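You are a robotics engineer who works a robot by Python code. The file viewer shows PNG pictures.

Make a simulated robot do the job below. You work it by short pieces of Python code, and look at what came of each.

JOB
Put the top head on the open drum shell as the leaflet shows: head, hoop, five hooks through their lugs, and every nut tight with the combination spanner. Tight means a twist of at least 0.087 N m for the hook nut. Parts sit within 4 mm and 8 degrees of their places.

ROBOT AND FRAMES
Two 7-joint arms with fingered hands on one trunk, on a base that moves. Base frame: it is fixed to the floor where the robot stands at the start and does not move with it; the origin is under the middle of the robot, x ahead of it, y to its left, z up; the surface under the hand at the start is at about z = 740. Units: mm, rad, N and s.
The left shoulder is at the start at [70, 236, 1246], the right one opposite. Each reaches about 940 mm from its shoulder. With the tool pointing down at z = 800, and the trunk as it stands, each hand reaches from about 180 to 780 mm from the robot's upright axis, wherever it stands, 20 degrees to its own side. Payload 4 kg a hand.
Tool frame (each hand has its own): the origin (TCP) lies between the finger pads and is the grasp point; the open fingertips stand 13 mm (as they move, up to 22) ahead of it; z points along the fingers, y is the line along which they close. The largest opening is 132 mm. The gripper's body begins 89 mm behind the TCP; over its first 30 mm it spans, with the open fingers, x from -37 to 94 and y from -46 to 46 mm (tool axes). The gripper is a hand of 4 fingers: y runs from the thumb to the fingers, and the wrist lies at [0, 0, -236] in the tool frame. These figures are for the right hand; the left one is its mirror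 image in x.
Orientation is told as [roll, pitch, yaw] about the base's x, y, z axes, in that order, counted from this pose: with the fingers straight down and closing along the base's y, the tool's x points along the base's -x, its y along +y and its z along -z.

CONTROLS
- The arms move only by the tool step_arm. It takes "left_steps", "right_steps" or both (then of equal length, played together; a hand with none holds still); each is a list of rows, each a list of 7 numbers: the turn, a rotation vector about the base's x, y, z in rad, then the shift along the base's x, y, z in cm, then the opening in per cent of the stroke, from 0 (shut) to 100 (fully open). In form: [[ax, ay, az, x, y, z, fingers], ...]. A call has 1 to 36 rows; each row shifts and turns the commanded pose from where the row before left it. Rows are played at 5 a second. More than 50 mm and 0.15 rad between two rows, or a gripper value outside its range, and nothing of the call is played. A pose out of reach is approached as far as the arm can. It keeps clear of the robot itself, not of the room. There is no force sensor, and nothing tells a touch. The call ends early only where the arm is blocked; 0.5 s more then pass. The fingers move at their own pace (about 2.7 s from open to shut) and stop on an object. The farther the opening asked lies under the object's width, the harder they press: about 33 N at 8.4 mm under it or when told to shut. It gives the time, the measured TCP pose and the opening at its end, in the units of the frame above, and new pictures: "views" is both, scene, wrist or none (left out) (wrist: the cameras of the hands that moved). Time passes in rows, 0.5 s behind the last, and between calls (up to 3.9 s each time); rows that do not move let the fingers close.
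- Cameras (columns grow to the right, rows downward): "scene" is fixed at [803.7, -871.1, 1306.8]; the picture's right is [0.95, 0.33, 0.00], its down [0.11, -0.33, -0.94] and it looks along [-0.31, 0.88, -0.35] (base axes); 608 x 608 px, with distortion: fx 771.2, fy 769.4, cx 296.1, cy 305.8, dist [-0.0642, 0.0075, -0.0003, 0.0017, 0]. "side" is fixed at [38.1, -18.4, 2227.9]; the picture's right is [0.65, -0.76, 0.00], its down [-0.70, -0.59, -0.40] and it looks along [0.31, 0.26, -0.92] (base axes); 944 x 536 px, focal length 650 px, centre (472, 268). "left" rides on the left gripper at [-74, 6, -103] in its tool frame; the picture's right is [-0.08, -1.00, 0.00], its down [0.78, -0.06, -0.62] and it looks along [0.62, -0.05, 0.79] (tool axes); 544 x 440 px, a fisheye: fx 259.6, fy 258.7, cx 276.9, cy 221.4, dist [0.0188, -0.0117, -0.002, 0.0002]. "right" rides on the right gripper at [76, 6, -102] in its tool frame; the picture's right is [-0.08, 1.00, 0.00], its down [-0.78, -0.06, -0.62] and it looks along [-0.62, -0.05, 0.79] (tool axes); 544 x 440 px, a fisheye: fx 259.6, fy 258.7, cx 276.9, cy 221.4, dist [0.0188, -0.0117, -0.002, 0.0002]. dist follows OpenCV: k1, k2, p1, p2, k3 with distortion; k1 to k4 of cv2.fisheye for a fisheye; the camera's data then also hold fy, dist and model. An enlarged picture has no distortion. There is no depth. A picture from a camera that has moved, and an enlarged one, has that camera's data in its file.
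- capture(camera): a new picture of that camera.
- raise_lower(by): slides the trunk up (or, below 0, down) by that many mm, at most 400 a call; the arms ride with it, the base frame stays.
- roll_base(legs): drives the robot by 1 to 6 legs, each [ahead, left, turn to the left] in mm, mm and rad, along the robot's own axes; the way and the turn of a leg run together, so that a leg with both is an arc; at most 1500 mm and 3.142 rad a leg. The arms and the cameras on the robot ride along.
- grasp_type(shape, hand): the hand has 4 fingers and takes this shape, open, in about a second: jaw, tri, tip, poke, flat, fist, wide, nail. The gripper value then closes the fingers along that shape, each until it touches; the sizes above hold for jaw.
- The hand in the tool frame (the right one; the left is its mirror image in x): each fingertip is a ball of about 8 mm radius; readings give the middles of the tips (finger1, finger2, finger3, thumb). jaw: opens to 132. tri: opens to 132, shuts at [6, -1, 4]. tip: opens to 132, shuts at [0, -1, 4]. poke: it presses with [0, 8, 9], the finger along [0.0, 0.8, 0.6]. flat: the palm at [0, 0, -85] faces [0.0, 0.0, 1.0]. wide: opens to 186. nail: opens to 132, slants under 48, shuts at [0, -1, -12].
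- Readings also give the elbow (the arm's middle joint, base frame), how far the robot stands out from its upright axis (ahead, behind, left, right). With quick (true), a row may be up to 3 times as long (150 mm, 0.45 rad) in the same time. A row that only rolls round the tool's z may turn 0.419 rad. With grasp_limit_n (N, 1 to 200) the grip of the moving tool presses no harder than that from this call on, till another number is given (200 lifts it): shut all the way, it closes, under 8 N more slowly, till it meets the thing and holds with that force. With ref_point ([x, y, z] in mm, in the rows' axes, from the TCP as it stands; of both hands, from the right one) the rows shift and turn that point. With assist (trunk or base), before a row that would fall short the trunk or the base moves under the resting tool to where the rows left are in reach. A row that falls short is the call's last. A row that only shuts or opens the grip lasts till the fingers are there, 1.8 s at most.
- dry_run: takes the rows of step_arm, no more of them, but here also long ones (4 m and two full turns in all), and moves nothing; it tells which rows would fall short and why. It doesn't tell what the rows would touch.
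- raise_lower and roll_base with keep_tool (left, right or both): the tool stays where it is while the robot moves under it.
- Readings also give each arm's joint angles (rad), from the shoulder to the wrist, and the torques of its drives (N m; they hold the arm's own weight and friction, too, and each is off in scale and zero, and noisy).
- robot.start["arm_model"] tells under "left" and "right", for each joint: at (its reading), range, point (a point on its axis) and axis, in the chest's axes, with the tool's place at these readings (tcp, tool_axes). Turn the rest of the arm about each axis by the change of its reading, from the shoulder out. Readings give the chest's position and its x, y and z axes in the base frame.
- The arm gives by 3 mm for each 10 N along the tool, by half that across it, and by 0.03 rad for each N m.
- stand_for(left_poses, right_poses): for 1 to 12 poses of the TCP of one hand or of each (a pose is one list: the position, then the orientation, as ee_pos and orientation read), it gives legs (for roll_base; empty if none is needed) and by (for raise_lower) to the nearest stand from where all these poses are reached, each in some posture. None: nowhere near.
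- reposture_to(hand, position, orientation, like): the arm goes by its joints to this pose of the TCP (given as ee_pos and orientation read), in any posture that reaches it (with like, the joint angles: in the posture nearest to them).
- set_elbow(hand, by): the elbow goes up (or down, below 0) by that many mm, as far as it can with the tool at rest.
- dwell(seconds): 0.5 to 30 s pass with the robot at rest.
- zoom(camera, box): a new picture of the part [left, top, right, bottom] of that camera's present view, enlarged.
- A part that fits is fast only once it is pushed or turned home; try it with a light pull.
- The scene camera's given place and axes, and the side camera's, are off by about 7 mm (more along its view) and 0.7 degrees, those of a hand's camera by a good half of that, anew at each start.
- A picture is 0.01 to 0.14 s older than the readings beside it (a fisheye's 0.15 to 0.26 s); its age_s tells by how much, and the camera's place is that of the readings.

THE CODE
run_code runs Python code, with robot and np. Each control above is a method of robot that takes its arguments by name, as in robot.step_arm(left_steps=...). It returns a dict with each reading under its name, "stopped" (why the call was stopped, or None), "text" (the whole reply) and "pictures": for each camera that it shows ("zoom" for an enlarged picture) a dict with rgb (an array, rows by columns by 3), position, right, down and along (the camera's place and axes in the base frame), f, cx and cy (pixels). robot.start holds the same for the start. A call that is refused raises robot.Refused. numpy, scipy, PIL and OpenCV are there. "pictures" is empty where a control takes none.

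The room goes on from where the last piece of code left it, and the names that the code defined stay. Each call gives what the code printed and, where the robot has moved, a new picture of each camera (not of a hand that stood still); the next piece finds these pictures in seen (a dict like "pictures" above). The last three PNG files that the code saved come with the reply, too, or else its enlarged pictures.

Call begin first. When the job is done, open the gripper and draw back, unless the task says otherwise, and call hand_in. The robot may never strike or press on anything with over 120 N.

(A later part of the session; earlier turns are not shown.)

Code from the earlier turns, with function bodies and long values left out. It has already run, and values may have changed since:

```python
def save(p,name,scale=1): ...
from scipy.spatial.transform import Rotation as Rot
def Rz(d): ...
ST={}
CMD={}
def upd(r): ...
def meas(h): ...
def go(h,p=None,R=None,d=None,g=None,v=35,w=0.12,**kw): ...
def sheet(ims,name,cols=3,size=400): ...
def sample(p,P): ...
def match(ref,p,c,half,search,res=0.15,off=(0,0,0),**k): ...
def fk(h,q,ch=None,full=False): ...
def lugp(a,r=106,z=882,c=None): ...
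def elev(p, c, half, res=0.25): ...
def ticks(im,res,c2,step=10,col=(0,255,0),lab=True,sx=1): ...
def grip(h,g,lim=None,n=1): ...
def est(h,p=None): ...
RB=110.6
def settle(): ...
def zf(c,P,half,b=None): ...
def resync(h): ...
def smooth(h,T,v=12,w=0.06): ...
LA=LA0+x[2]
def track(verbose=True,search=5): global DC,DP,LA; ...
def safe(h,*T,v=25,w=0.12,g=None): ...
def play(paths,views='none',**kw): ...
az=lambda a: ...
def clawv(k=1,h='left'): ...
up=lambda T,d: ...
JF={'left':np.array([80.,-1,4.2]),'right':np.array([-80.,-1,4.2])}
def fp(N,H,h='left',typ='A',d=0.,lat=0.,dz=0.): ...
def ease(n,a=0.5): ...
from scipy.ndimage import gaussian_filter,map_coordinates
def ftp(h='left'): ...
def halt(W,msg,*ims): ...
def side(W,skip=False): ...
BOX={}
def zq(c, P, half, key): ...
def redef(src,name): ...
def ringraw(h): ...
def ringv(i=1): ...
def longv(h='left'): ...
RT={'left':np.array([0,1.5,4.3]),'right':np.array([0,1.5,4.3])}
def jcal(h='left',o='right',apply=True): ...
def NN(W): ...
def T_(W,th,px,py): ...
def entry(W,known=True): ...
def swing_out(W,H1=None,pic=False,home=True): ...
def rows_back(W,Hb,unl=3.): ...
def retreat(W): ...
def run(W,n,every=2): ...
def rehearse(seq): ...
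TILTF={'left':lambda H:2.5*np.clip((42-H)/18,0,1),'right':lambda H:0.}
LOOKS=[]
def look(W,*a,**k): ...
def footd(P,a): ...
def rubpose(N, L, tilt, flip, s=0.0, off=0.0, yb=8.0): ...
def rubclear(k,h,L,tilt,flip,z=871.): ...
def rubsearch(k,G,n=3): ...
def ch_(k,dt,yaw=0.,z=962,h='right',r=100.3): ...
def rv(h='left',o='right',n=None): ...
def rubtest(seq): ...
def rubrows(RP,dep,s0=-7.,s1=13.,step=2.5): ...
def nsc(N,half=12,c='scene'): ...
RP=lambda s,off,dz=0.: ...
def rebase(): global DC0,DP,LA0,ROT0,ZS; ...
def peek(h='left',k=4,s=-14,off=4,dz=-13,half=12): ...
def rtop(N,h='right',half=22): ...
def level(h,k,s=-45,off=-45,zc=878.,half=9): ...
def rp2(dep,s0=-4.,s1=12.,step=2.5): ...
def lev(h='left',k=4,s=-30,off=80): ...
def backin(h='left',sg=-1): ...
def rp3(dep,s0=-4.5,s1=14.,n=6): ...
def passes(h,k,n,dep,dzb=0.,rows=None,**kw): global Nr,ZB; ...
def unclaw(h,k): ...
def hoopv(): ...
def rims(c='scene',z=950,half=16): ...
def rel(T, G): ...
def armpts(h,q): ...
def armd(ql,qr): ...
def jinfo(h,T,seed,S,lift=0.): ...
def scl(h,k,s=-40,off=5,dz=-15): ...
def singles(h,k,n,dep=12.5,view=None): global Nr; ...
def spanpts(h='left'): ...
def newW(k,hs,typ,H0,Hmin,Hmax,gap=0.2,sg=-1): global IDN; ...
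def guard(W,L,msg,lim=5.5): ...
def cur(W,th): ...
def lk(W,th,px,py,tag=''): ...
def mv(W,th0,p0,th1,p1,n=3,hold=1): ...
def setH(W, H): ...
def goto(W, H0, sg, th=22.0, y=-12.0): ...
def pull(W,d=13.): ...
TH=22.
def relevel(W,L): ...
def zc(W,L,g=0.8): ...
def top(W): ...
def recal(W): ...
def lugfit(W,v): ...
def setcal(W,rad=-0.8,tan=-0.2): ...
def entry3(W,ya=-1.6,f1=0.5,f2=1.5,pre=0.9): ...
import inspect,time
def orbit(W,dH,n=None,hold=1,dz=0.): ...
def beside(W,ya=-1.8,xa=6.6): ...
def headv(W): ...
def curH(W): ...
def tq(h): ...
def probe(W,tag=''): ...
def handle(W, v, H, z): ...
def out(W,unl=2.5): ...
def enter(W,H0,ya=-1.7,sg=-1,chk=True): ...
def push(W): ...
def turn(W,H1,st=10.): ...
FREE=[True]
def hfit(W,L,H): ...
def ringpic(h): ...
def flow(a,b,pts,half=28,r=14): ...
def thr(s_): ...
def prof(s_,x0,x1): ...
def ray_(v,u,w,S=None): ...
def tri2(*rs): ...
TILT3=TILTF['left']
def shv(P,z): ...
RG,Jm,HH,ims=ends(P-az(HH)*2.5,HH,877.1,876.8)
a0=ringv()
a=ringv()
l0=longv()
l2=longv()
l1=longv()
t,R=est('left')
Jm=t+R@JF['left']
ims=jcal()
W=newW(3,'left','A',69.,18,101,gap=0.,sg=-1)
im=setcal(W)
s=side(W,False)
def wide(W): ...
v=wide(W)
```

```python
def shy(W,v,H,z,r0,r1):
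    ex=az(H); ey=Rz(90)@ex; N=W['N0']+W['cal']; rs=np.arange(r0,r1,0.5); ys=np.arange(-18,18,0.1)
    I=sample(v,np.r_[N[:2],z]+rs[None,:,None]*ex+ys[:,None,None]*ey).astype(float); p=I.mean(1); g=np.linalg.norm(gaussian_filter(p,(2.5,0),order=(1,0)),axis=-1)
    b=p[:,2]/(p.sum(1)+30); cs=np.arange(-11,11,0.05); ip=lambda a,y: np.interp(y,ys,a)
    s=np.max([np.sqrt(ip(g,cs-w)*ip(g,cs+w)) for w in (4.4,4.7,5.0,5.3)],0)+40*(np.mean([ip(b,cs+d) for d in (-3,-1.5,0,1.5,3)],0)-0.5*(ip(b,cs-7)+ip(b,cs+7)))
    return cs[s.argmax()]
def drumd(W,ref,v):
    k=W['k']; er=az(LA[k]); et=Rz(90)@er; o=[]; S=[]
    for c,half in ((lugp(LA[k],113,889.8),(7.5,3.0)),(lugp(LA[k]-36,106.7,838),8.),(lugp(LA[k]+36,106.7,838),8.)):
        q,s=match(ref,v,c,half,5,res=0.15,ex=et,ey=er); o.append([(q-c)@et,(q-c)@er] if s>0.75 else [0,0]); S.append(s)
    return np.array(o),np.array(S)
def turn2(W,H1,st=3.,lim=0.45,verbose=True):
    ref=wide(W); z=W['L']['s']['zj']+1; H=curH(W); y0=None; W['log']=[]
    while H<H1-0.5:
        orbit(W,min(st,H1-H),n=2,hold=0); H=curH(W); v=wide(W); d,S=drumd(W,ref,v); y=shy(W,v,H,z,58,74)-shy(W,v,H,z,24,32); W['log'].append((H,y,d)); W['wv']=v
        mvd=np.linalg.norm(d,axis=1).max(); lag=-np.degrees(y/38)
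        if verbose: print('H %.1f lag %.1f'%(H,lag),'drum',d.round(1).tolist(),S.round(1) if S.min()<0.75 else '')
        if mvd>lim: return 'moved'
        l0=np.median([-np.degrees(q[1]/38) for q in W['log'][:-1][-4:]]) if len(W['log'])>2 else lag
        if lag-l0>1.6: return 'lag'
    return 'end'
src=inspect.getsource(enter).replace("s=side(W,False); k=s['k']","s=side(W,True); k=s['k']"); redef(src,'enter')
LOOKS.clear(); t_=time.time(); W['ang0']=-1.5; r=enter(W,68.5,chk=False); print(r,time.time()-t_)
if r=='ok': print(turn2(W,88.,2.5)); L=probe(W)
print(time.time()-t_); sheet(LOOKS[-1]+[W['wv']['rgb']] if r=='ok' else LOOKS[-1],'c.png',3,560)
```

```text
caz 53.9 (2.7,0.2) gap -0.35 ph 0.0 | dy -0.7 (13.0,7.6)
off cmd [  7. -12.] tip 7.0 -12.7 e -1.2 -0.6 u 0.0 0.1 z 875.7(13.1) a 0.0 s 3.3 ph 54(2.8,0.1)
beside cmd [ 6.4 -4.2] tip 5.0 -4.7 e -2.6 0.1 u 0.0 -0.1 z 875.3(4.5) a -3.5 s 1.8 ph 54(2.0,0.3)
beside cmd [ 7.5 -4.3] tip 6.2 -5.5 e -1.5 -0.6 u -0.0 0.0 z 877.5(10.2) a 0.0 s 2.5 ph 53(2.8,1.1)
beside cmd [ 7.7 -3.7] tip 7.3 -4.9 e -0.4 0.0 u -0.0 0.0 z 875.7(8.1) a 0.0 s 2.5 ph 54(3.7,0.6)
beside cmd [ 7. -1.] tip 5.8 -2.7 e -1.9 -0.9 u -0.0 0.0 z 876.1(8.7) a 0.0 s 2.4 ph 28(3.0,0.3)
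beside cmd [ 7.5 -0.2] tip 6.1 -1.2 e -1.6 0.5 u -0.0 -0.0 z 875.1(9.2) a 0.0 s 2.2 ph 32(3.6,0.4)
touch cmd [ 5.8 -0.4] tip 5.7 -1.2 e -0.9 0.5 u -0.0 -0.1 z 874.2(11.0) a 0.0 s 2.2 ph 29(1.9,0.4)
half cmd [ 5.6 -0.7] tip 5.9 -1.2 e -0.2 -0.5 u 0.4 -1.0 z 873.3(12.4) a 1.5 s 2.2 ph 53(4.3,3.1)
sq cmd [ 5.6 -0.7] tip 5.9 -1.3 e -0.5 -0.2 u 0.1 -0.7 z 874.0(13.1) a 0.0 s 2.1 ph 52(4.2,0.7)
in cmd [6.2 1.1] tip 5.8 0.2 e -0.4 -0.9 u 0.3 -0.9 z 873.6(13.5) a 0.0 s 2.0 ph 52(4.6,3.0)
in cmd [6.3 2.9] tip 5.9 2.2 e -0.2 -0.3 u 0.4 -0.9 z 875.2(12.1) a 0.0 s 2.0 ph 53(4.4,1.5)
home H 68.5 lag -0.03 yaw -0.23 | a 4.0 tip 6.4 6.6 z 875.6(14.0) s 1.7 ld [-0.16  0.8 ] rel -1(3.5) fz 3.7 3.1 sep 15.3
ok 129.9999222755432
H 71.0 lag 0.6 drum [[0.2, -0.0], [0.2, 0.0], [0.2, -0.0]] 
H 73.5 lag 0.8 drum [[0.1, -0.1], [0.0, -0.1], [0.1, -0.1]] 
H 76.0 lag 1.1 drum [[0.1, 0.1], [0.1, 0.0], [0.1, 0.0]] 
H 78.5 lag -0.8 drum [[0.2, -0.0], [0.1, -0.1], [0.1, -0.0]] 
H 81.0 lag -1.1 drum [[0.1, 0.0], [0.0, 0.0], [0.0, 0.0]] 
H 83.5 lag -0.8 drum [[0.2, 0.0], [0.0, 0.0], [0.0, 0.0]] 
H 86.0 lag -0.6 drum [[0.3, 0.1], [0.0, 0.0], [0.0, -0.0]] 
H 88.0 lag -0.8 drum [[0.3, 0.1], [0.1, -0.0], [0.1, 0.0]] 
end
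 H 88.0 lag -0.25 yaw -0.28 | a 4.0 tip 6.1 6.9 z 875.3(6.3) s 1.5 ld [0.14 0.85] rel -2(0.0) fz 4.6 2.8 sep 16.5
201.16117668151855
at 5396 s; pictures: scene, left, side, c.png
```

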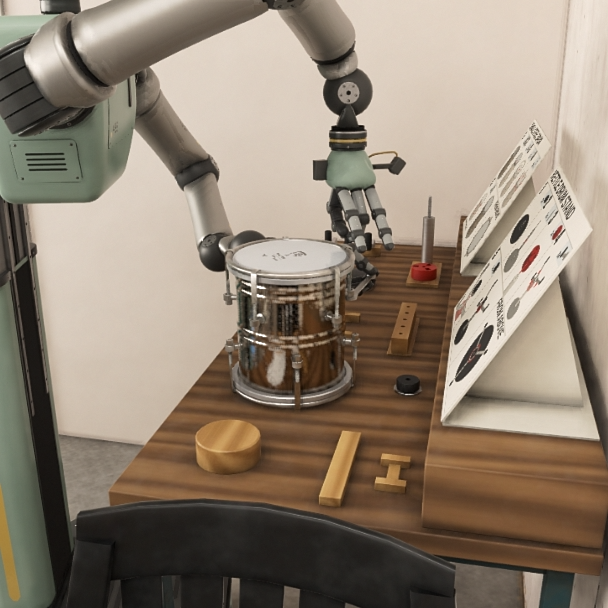

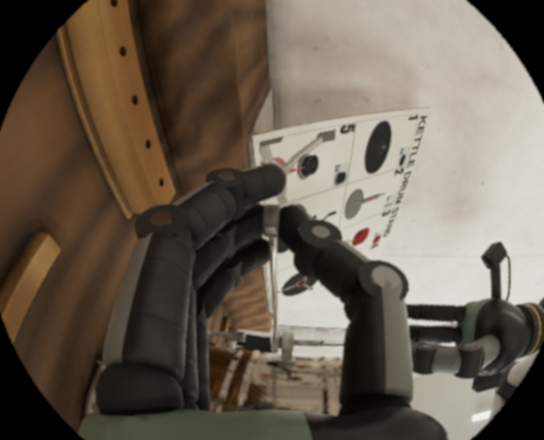

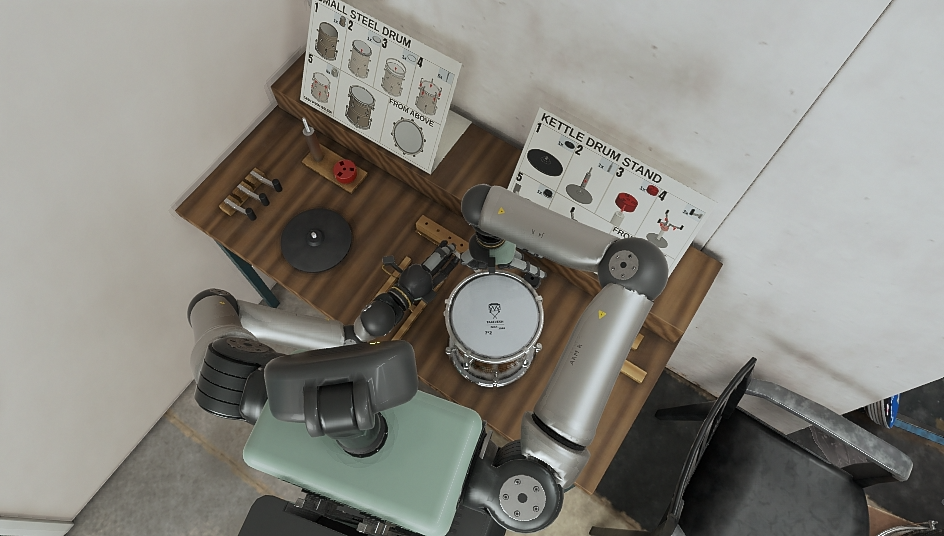

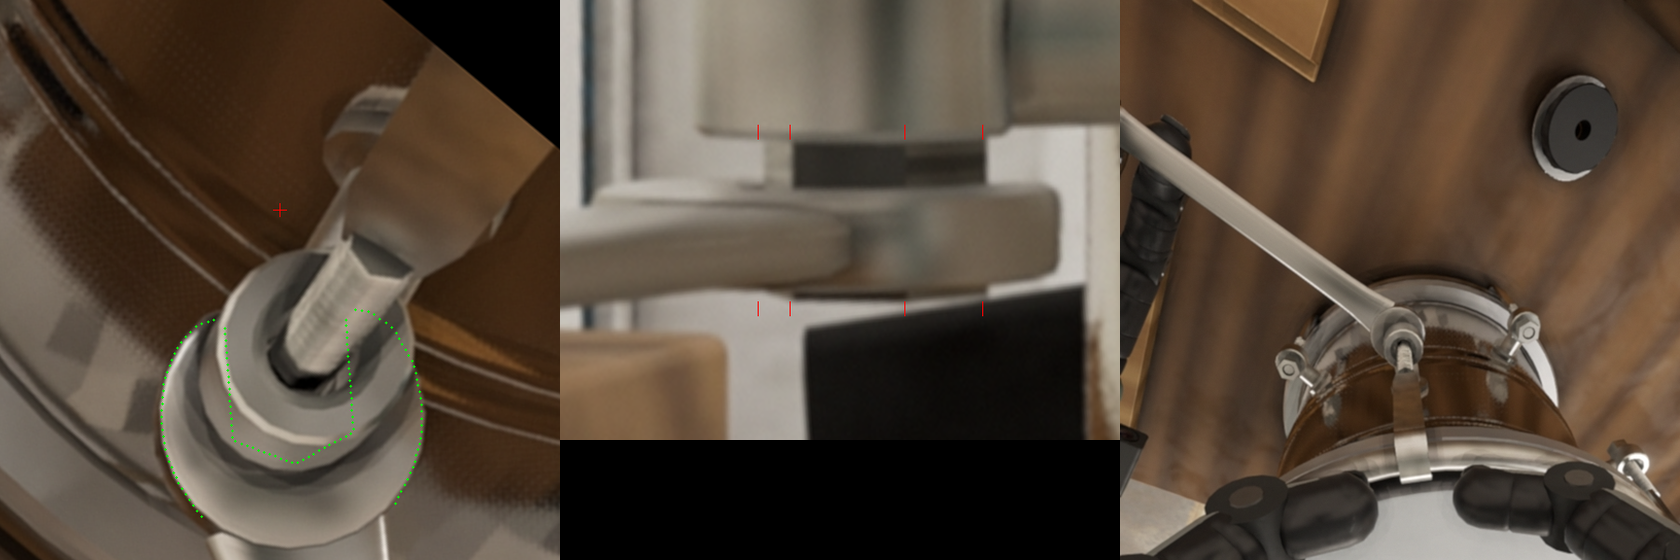

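```python
c=lugp(LA[3],105.8,880.); v=zf('left',c,16); sheet([clawv(3,'right'),ticks(elev(v,c+[0,0,3],15,0.04),0.04,883.,1)],'c.png',2,750)
```

```text
at 5396 s; pictures: c.png
```

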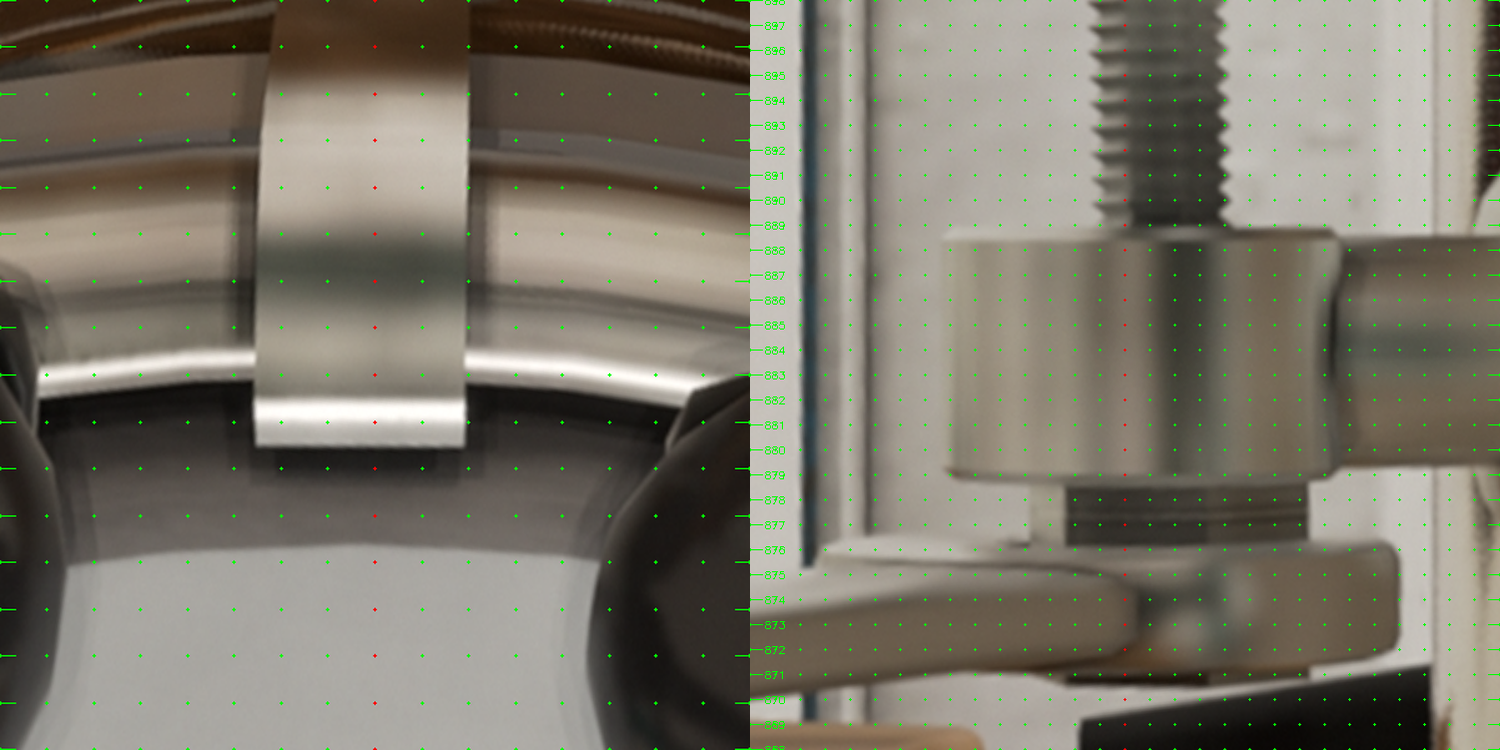

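```python
def enter2(W,H0,ya=-1.7,sg=-1,xa=6.5):
    hs=W['hs']; FREE[0]=2; goto(W,H0,sg); o=W.get('off',np.array([0.5,0.7]))
    L=lk(W,TH,7,-12,'off'); k=L['s']['k']; dy=k['yj']-0.6-JF[hs][1]; FREE[0]=True
    if abs(dy)>0.9 and (k['s']<6 or k['mg']<0.8): halt(W,'height fit unsure',k['im'],L['s']['im'])
    zc(W,L,0.9)
    if abs(dy)>0.9: p=cur(W,TH); JF[hs][1]+=dy; W['c'][2]+=dy*np.sign(CMD[hs][1][2,1]); print('dy',round(dy,1))
    else: p=cur(W,TH)
    q=p+np.array([xa+0.5,-4.3])-L['tip']; play({hs:[T_(W,TH,q[0],y) for y in (p[1]+1,p[1]+4,q[1]-1,q[1])]}); yt=-4.3
    for i in range(5):
        L=lk(W,TH,xa,yt,'beside'); tx,ty=L['tip']; dz=zc(W,L,0.6); p=cur(W,TH)
        if tx>5.3 and abs(dz)<1.6 and ya-0.85<ty<ya+0.75: break
        if (tx>5.5 and abs(dz)<2.) or ty>ya: yt=ya
        mv(W,TH,p,TH,p+[0.7*(xa-tx),1.0*(yt-ty)],2,0)
    else: return 'beside'
    FREE[0]=False; p1=p+[-(tx-5.5+0.9),0.7*(ya-ty)]
    P=[T_(W,TH,*(p+(p1-p)*s)) for s in (0.5,1,1)]+[T_(W,TH*(1-s),*(p1+np.array([-0.2,0.3])*s)) for s in ease(6,0.4)]; play({hs:P})
    L=lk(W,0,5.5,ya,'sq'); tx,ty=L['tip']
    for i in range(3):
        p=cur(W,0); zc(W,L,0.3); mv(W,0,p,0,p+[0.6 if i==0 else 0.1,2.2 if i==0 else 1.6],2,0); t0=ty; L=lk(W,0,5.3,max(ty+1.5,-1),'in'); tx,ty=L['tip']
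        if ty>-0.2 and ty-t0>1.0: break
        if ty-t0<0.5 and i>0: return 'blocked'
    else: return 'blocked'
    p=cur(W,0); zc(W,L,0.3); mv(W,0,p,0,p+[0.3,6.1-ty],3,0); return 'ok'
t_=time.time(); r=turn2(W,100.,6.); print(r,time.time()-t_)
if r=='end':
    out(W); W['H1']=104.; BOX.pop(('top',W['k'],W['hc'],W['id'])); LOOKS.clear(); r=enter2(W,38.5); print(r,time.time()-t_)
    if r=='ok': r=turn2(W,100.,7.7); L=probe(W)
print(r,time.time()-t_); sheet(LOOKS[-1]+[W['wv']['rgb']],'c.png',3,560)
```

```text
H 94.0 lag -1.1 drum [[0.1, 0.1], [0.0, 0.1], [-0.0, 0.1]] 
H 100.0 lag -1.0 drum [[0.2, -0.2], [-0.0, -0.2], [-0.0, -0.2]] 
end 15.298603773117065
off cmd [  7. -12.] tip 4.6 -13.4 e -4.5 -0.8 u -1.1 -0.1 z 872.3(13.7) a -3.0 s 2.6 ph 23(4.4,2.2)
dy 4.3
beside cmd [ 9.4 -2.9] tip 8.7 -1.7 e 0.1 3.0 u -1.0 -0.2 z 873.1(11.7) a -3.0 s 1.6 ph 23(3.2,1.1)
beside cmd [ 7.9 -5.5] tip 7.0 -5.1 e -1.5 -0.3 u -1.0 -0.2 z 875.0(10.6) a -1.5 s 1.9 ph 56(2.7,0.1)
beside cmd [ 7.5 -2.1] tip 7.2 -1.7 e -1.2 0.4 u -0.9 -0.2 z 875.2(11.0) a 0.0 s 1.7 ph 20(3.0,0.9)
sq cmd [ 4.7 -1.8] tip 6.2 -0.8 e -1.2 1.3 u -0.9 -0.2 z 876.1(11.6) a 0.0 s 2.1 ph 59(1.5,0.3)
in cmd [5.3 0.4] tip 6.2 1.9 e -1.0 1.7 u -0.9 -0.2 z 874.9(13.5) a 0.0 s 1.9 ph 19(3.9,2.2)
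ok 87.3889377117157
H 46.2 lag 0.8 drum [[0.2, -0.1], [0.1, -0.1], [0.2, -0.1]] 
H 53.9 lag 0.5 drum [[0.4, -0.2], [0.4, -0.1], [0.3, -0.1]] 
H 61.6 lag 0.3 drum [[0.4, -0.1], [0.4, -0.0], [0.3, 0.0]] 
H 69.3 lag 0.3 drum [[0.5, -0.1], [0.4, -0.0], [0.3, -0.0]] 
 H 69.3 lag -1.62 yaw -0.01 | a -4.0 tip 5.5 6.0 z 875.1(12.5) s 1.8 ld [0.22 0.52] rel -1(1.5) fz 4.9 2.6 sep 15.8
moved 125.12579870223999
at 5421 s; pictures: scene, left, side, c.png
```

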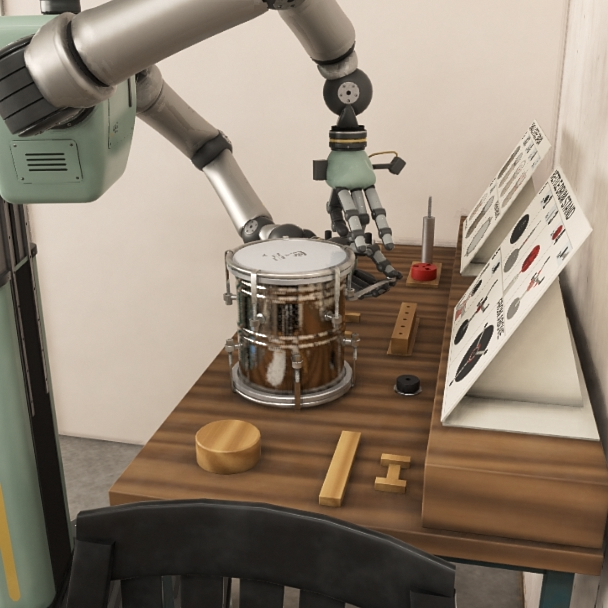

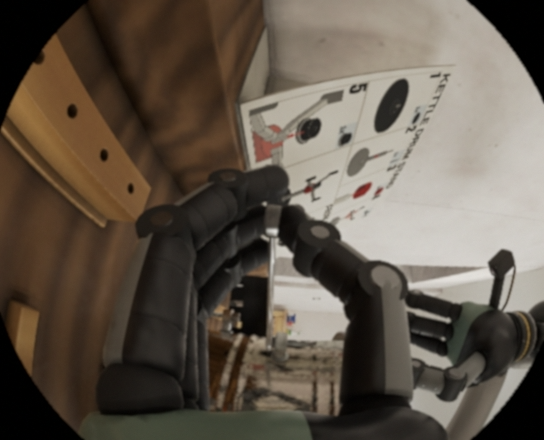

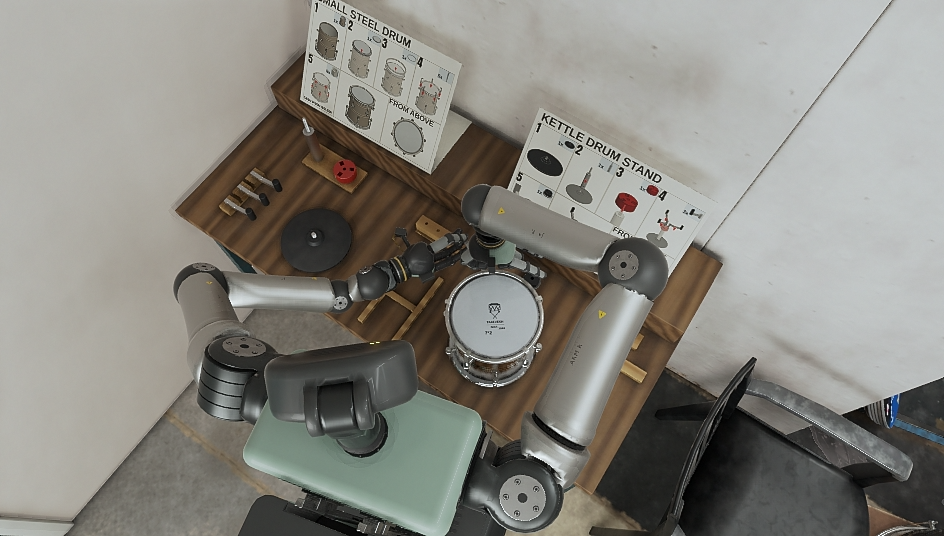

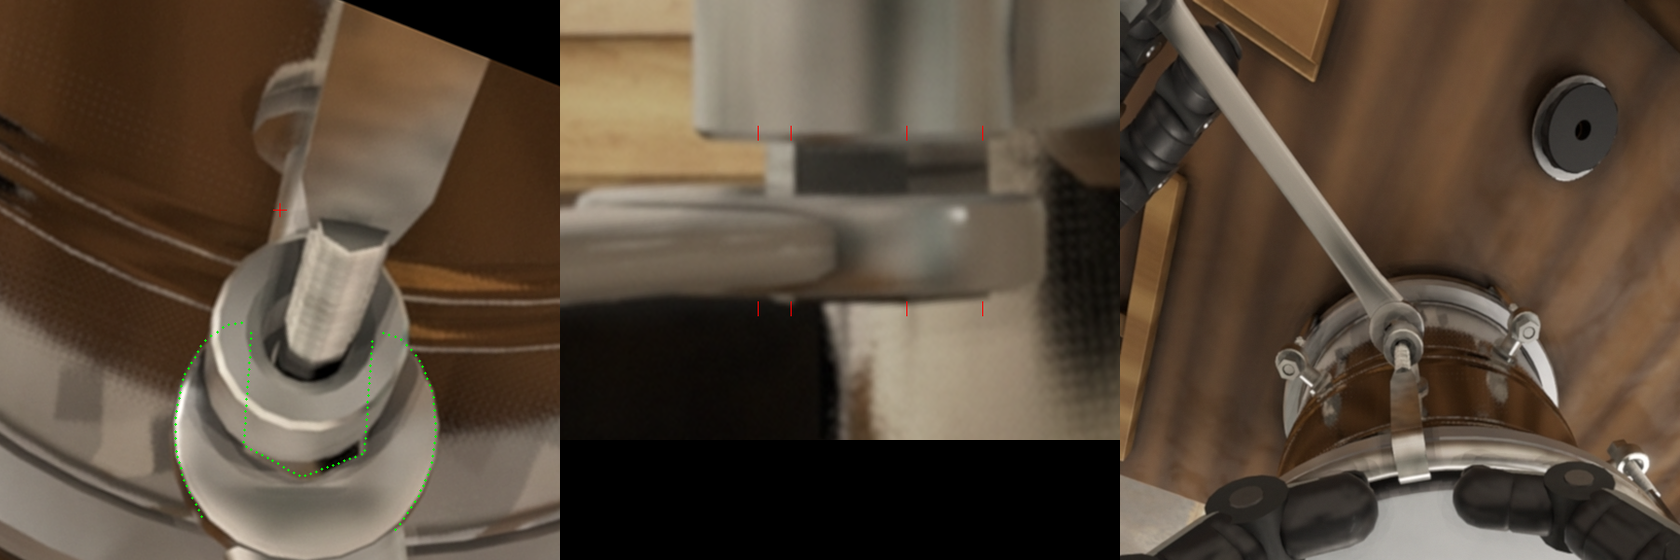

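```python
c=lugp(LA[3],105.8,880.); v=zf('left',c,16); sheet([clawv(3,'right'),ticks(elev(v,c+[0,0,3],15,0.04),0.04,883.,1)],'c.png',2,750); print(v['position'])
```

```text
[465.565 530.146 886.874]
at 5421 s; pictures: c.png
```

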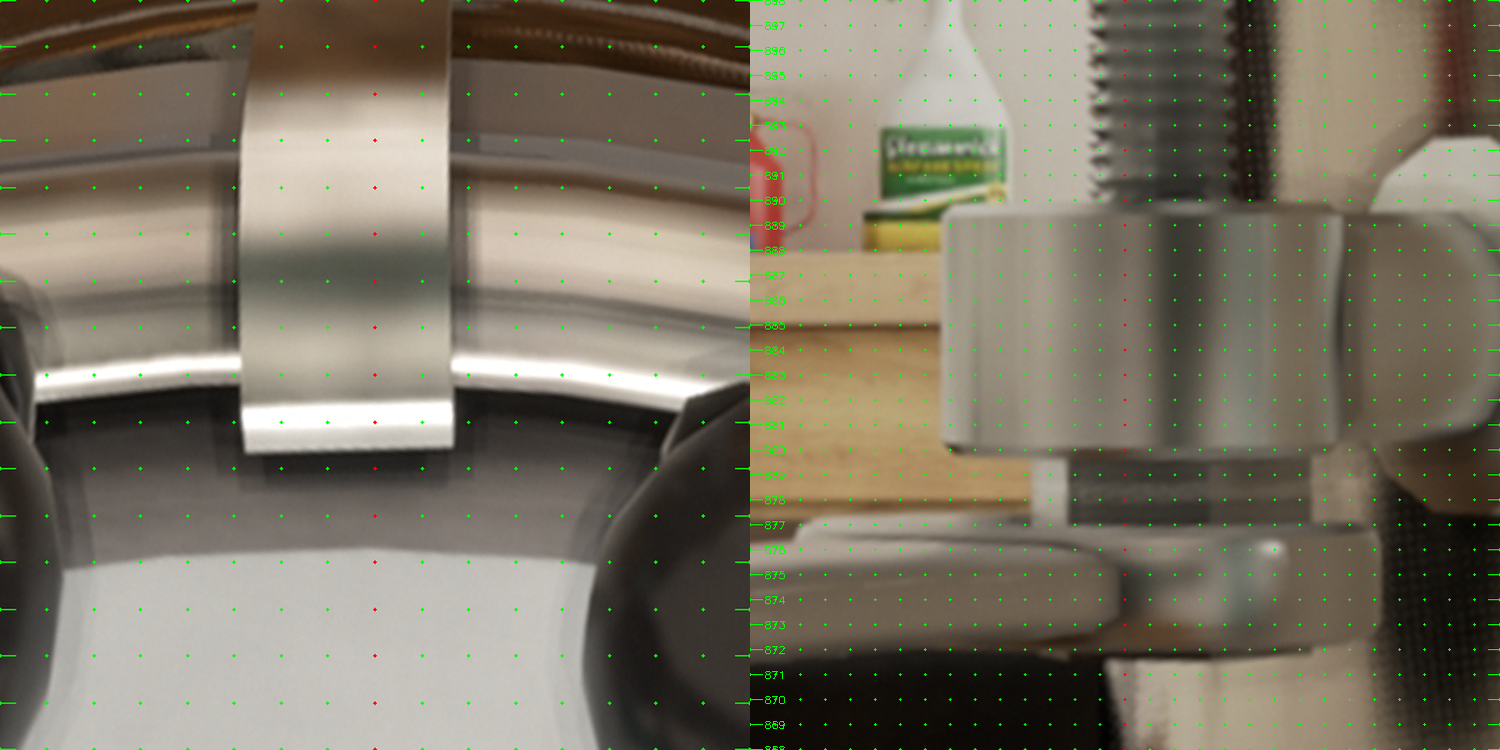

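```python
def gauge(W,n=4,st=1.2):
    hs=W['hs']; hc=W['hc']; T0=CMD[hs]; c=T0[0]+T0[1]@JF[hs]; H=curH(W); N=W['N0']+W['cal']; r=c-N
    F=lambda d: fp(N+Rz(d)@r,H+d,hs,W['typ']); key=('g',W['id'],round(H)); cen=T0[0]+T0[1]@[0,0,-55]; runs=[]; TQ=[]
    for run in range(2):
        V=[]; Q=[]
        for i in range(1,n+1):
            play({hs:[F(st*(i-0.5)),F(st*i)]}); V.append(zq(hc,cen,95,key)[0] if i>1 else None); Q.append(tq(hs))
        runs.append(V); TQ.append(Q)
        if run==0: play({hs:[F(st*n*0.6),F(st*n*0.2),F(0)]})
    up_=-np.sign(T0[1][2,1]); sg=np.sign(JF[hs][0]); out=[]
    for i in range(1,n):
        T=F(st*(i+1)); tn=az(H+st*(i+1)+90); rd=az(H+st*(i+1)); row=[]
        for p,half in (((0,-up_*42,-100),16),((0,-up_*40,-45),12),((0,-up_*16,0),9),((sg*30,-2,4),(7,9))):
            P=T[0]+T[1]@np.array(p,float); q,s=match(runs[1][i],runs[0][i],P,half,3,res=0.12,ex=rd,ey=-tn); row+=[-(q-P)@tn,s]
        out.append(row); print('lag palm %.2f (%.2f) knuckle %.2f (%.2f) tip %.2f (%.2f) shank %.2f (%.2f)'%tuple(row),'dtq',(TQ[0][i]-TQ[1][i]).round(2))
    W['gv']=runs; return np.array(out)
t_=time.time(); g=gauge(W); print(time.time()-t_); sheet([W['gv'][0][2]['rgb'],W['gv'][1][2]['rgb']],'c.png',2,544)
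```

```text
lag palm 0.81 (1.00) knuckle 0.79 (0.99) tip 0.46 (0.99) shank 0.71 (1.00) dtq [ 0.43  0.39  0.18 -0.25  0.22 -0.18  0.12]
lag palm -0.86 (1.00) knuckle -0.60 (0.99) tip -0.27 (1.00) shank 0.07 (1.00) dtq [-0.03  0.86  0.95 -0.94  0.4  -0.36  0.07]
lag palm -0.11 (1.00) knuckle -0.29 (0.99) tip -0.18 (1.00) shank 0.19 (1.00) dtq [ 0.11  0.82 -0.59  0.11  0.21 -0.12  0.04]
57.53916335105896
at 5430 s; pictures: scene, left, side, c.png
```

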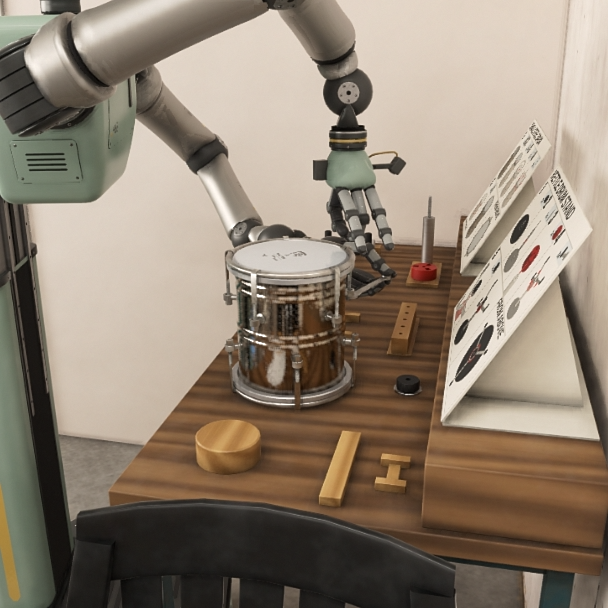

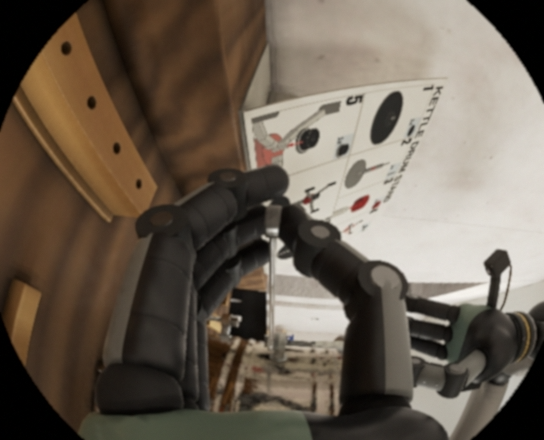

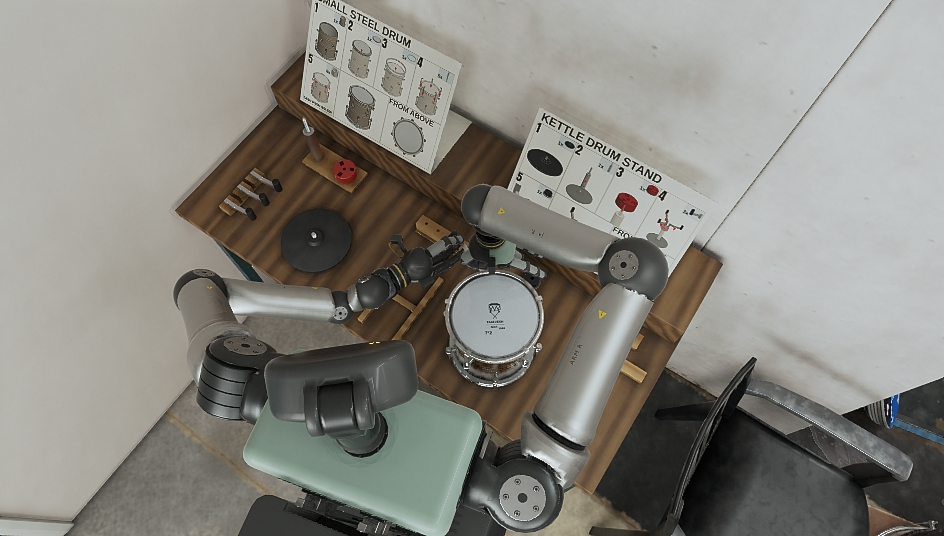

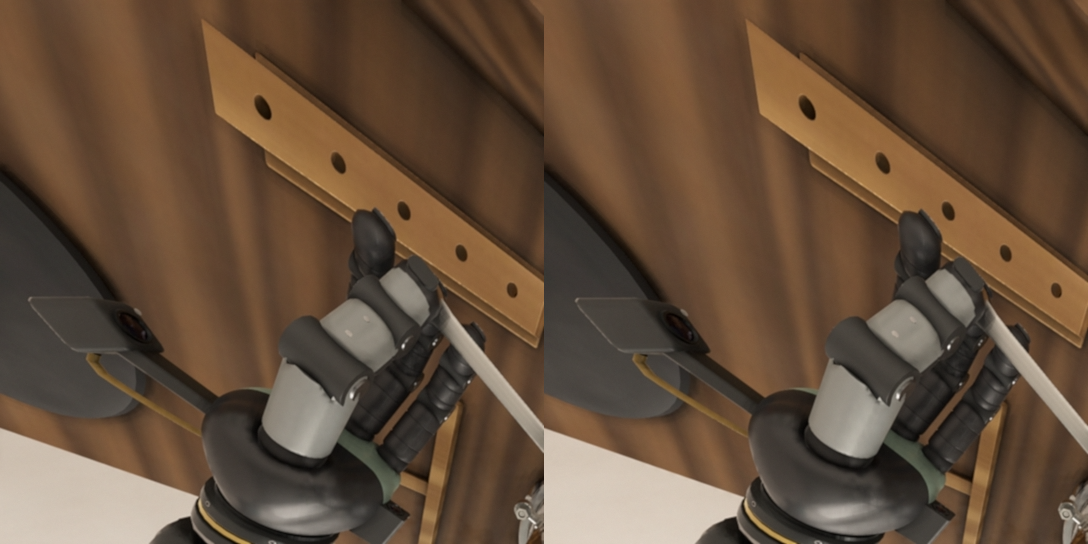

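```python
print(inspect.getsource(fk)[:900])
def jac(h):
    q=np.array(ST[h+'_joint angles']); t0,R0_=fk(h,q)[:2]; Jm=[]
    for i in range(7):
        dq=q.copy(); dq[i]+=1e-4; t1,R1=fk(h,dq)[:2]; Jm.append(np.r_[(t1-t0)/1e-4/1000,Rot.from_matrix(R1@R0_.T).as_rotvec()/1e-4])
    return np.array(Jm).T,t0
Jm,t0=jac('left'); print(t0,meas('left')[0]); r=(t0-W['N0'])/1000; tw=np.r_[np.cross([0,0,1.],r),0,0,1.]
sig=np.array([0.3,0.4,0.6,0.5,0.1,0.1,0.05]); Wi=np.diag(1/sig**2); dq=Wi@Jm.T@np.linalg.solve(Jm@Wi@Jm.T,tw); print(dq.round(2),np.sqrt(((dq*sig)**2).sum()))
D=np.array([[0.43,0.39,0.18,-0.25,0.22,-0.18,0.12],[-0.03,0.86,0.95,-0.94,0.4,-0.36,0.07],[0.11,0.82,-0.59,0.11,0.21,-0.12,0.04]]); print(D@dq)
print(np.linalg.lstsq(Jm.T,D.mean(0),rcond=None)[0].round(2))
a=[]; 
for i in range(5): upd(robot.dwell(seconds=0.5)); a.append(tq('left'))
print(np.std(a,0).round(3))
```

```text
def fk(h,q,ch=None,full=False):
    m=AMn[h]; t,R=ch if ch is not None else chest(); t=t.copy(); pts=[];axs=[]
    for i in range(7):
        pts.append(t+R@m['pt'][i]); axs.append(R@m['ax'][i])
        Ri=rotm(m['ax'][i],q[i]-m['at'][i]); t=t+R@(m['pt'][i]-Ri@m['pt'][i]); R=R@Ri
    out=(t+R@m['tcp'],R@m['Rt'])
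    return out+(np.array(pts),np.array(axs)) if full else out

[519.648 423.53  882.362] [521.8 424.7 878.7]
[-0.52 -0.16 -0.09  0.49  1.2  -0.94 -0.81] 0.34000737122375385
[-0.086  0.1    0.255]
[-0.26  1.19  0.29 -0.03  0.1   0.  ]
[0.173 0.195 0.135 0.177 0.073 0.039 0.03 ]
at 5433 s; pictures: scene, side
```

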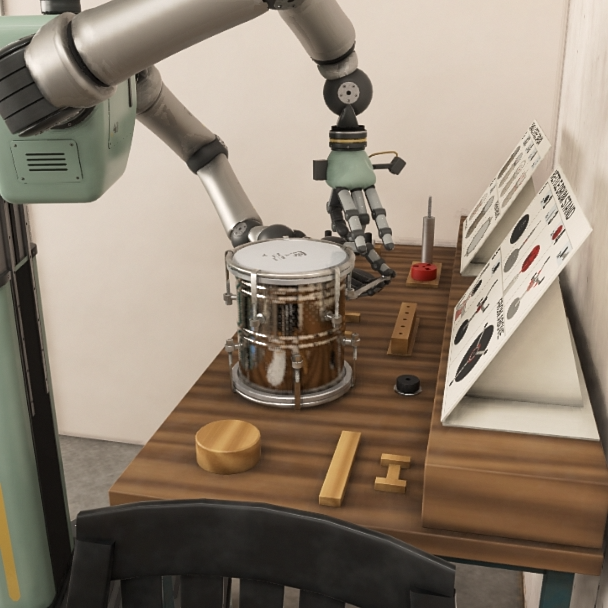

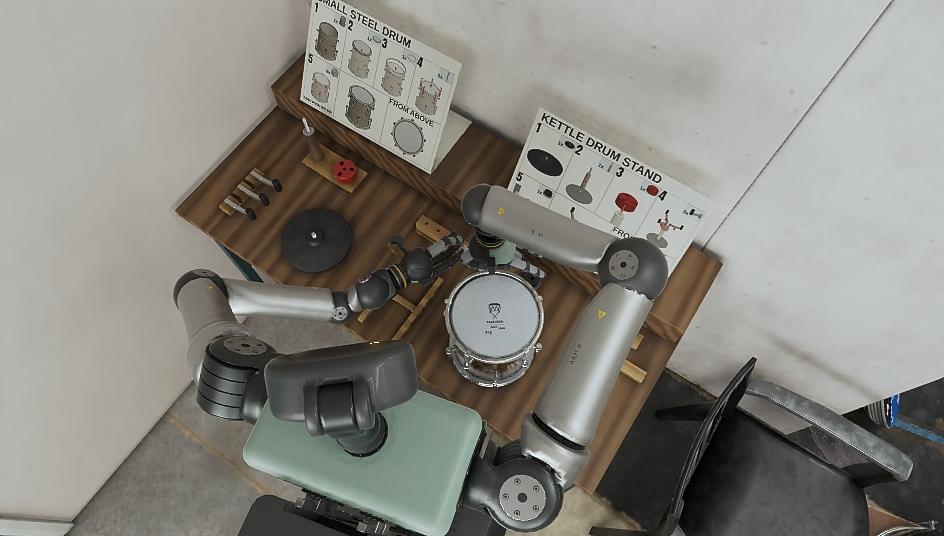

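```python
def ringz(h):
    t,R=meas(h); v,z=zq(h,t+R@np.array([np.sign(JF[h][0])*3,0,2.]),17,('ringz',h)); return z['rgb']
def alt(W,n=2,st=3.2):
    ims=[]; Q=[]
    for i in range(n):
        orbit(W,st+(st if i else 0),n=3,hold=0); a=ringz(W['hs']); Q.append(tq(W['hs'])); orbit(W,-st,n=2,hold=0); b=ringz(W['hs']); ims+=[a,b]
    return ims
t_=time.time(); IM=alt(W,2); print(time.time()-t_,curH(W)); sheet(IM,'c.png',2,544)
```

```text
30.40259623527527 77.29999999990287
at 5438 s; pictures: scene, left, side, c.png
```

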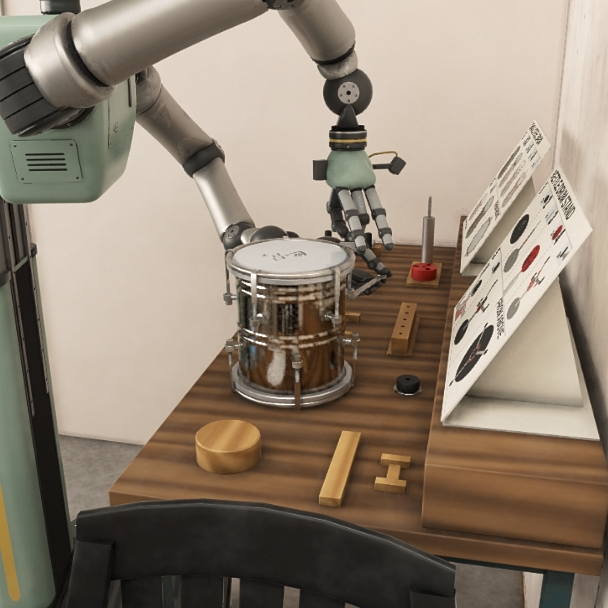

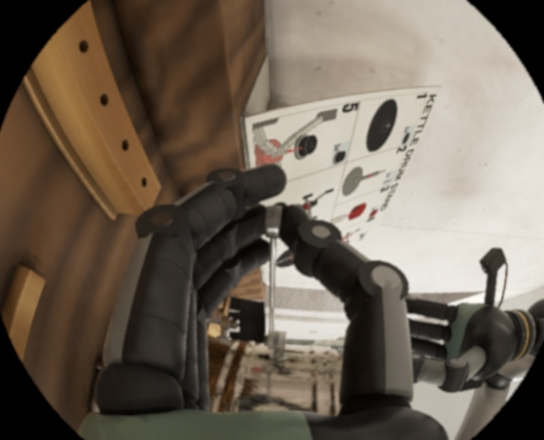

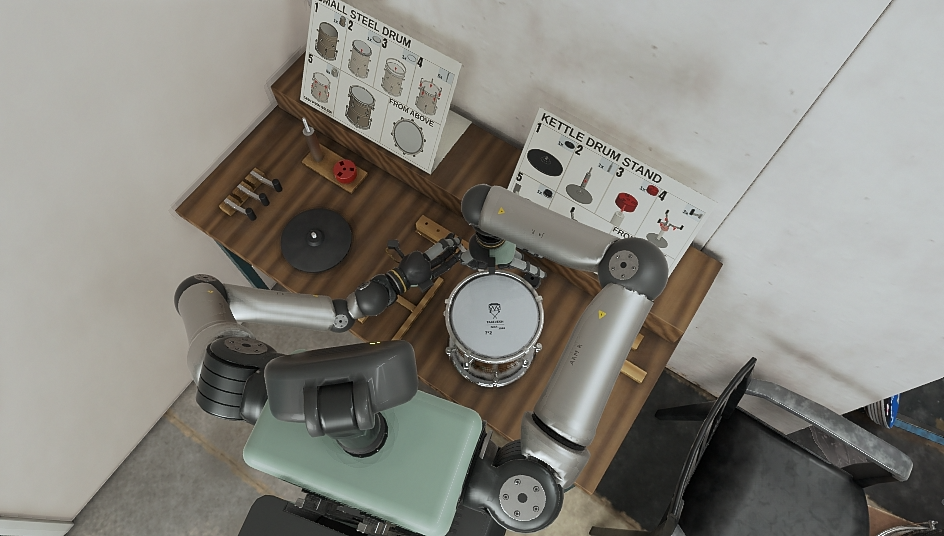

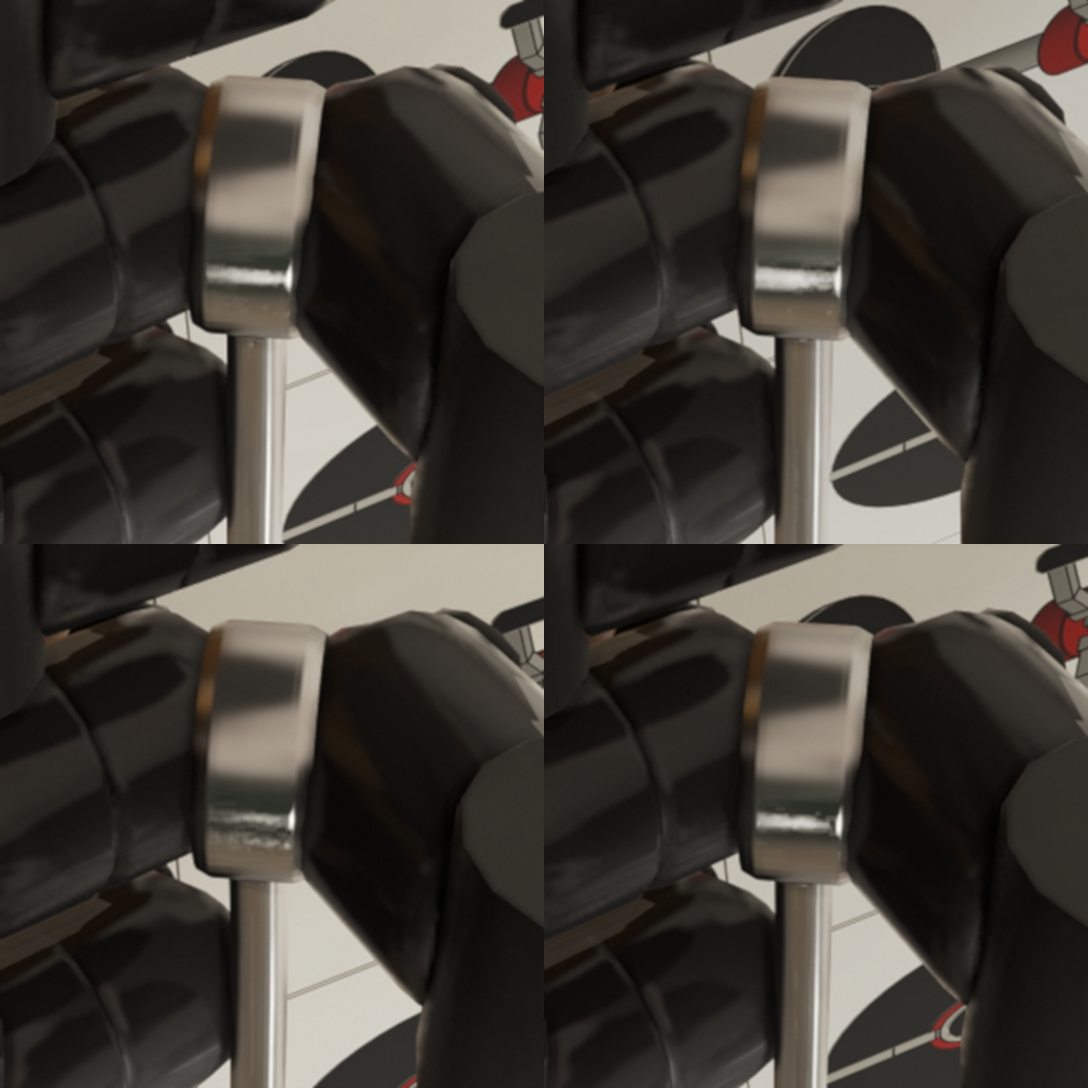

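```python
def rshift(a,b):
    # ring rim (top edge, lower corner) and thumb shift in px, loaded (a) against unloaded (b); + = toward the fingertips
    o=[]
    for x0,x1,y0,y1 in RB:
        P=[gaussian_filter(I[y0:y1,x0:x1].astype(float).mean(1),(1.2,0),order=(1,0)) for I in (a,b)]; P=[np.linalg.norm(p,axis=1)**2 for p in P]
        c=[]
        for p in P: i=p[3:-3].argmax()+3; w=p[i-3:i+4]; c.append(i+(w*np.arange(-3,4)).sum()/w.sum())
        o.append(round(c[1]-c[0],2))
    return o
RB=[(228,262,64,92),(236,262,322,350),(392,410,55,80)]
print(rshift(IM[0],IM[1]),rshift(IM[2],IM[3]),rshift(IM[2],IM[1]))
t_=time.time(); orbit(W,3.2,n=2,hold=0); r=turn2(W,100.,9.8,lim=0.8); print(r)
if r=='end':
    out(W); LOOKS.clear(); r=enter2(W,38.5); print(r,time.time()-t_)
    if r=='ok':
        r=turn2(W,77.,9.7,lim=0.8); print(r)
        IM=alt(W,2); print(rshift(IM[0],IM[1]),rshift(IM[2],IM[3]),rshift(IM[2],IM[1]))
print(r,time.time()-t_); sheet(IM[:2]+[clawv(3,'right')],'c.png',3,544)
```

```text
[np.float64(1.63), np.float64(1.9), np.float64(0.73)] [np.float64(0.23), np.float64(2.16), np.float64(0.49)] [np.float64(1.42), np.float64(1.75), np.float64(-1.5)]
H 90.3 lag 0.6 drum [[0.2, -0.2], [-0.0, -0.2], [0.0, -0.2]] 
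H 100.0 lag 0.6 drum [[-0.1, -0.0], [-0.1, -0.1], [-0.1, 0.0]] 
end
off cmd [  7. -12.] tip 12.4 -12.9 e 2.3 -0.2 u -2.1 -0.0 z 880.1(12.1) a 3.0 s 2.6 ph 23(4.5,2.2)
dy -4.7
beside cmd [ 1.6 -3.4] tip 6.9 -4.9 e -2.7 0.1 u -2.0 -0.0 z 876.0(11.4) a 0.5 s 1.9 ph 20(1.9,0.3)
beside cmd [ 1.3 -0.3] tip 6.6 -1.3 e -2.8 1.0 u -1.9 -0.1 z 876.5(9.4) a 3.0 s 1.8 ph 56(1.0,0.3)
sq cmd [-0.9 -0.3] tip 6.0 -1.6 e -1.9 0.6 u -1.4 -0.1 z 874.4(10.1) a 1.0 s 2.1 ph 17(3.1,1.3)
in cmd [-0.3  1.9] tip 6.3 0.2 e -1.4 0.8 u -1.3 -0.3 z 874.0(10.5) a 3.0 s 1.9 ph 19(2.4,1.4)
ok 95.59084033966064
H 48.2 lag -1.7 drum [[1.2, -0.7], [0.7, -0.5], [0.9, -0.9]] 
moved
[np.float64(-11.42), np.float64(3.72), np.float64(0.05)] [np.float64(0.72), np.float64(1.06), np.float64(2.26)] [np.float64(-1.04), np.float64(3.89), np.float64(3.38)]
moved 141.8506395816803
at 5467 s; pictures: scene, left, side, c.png
```

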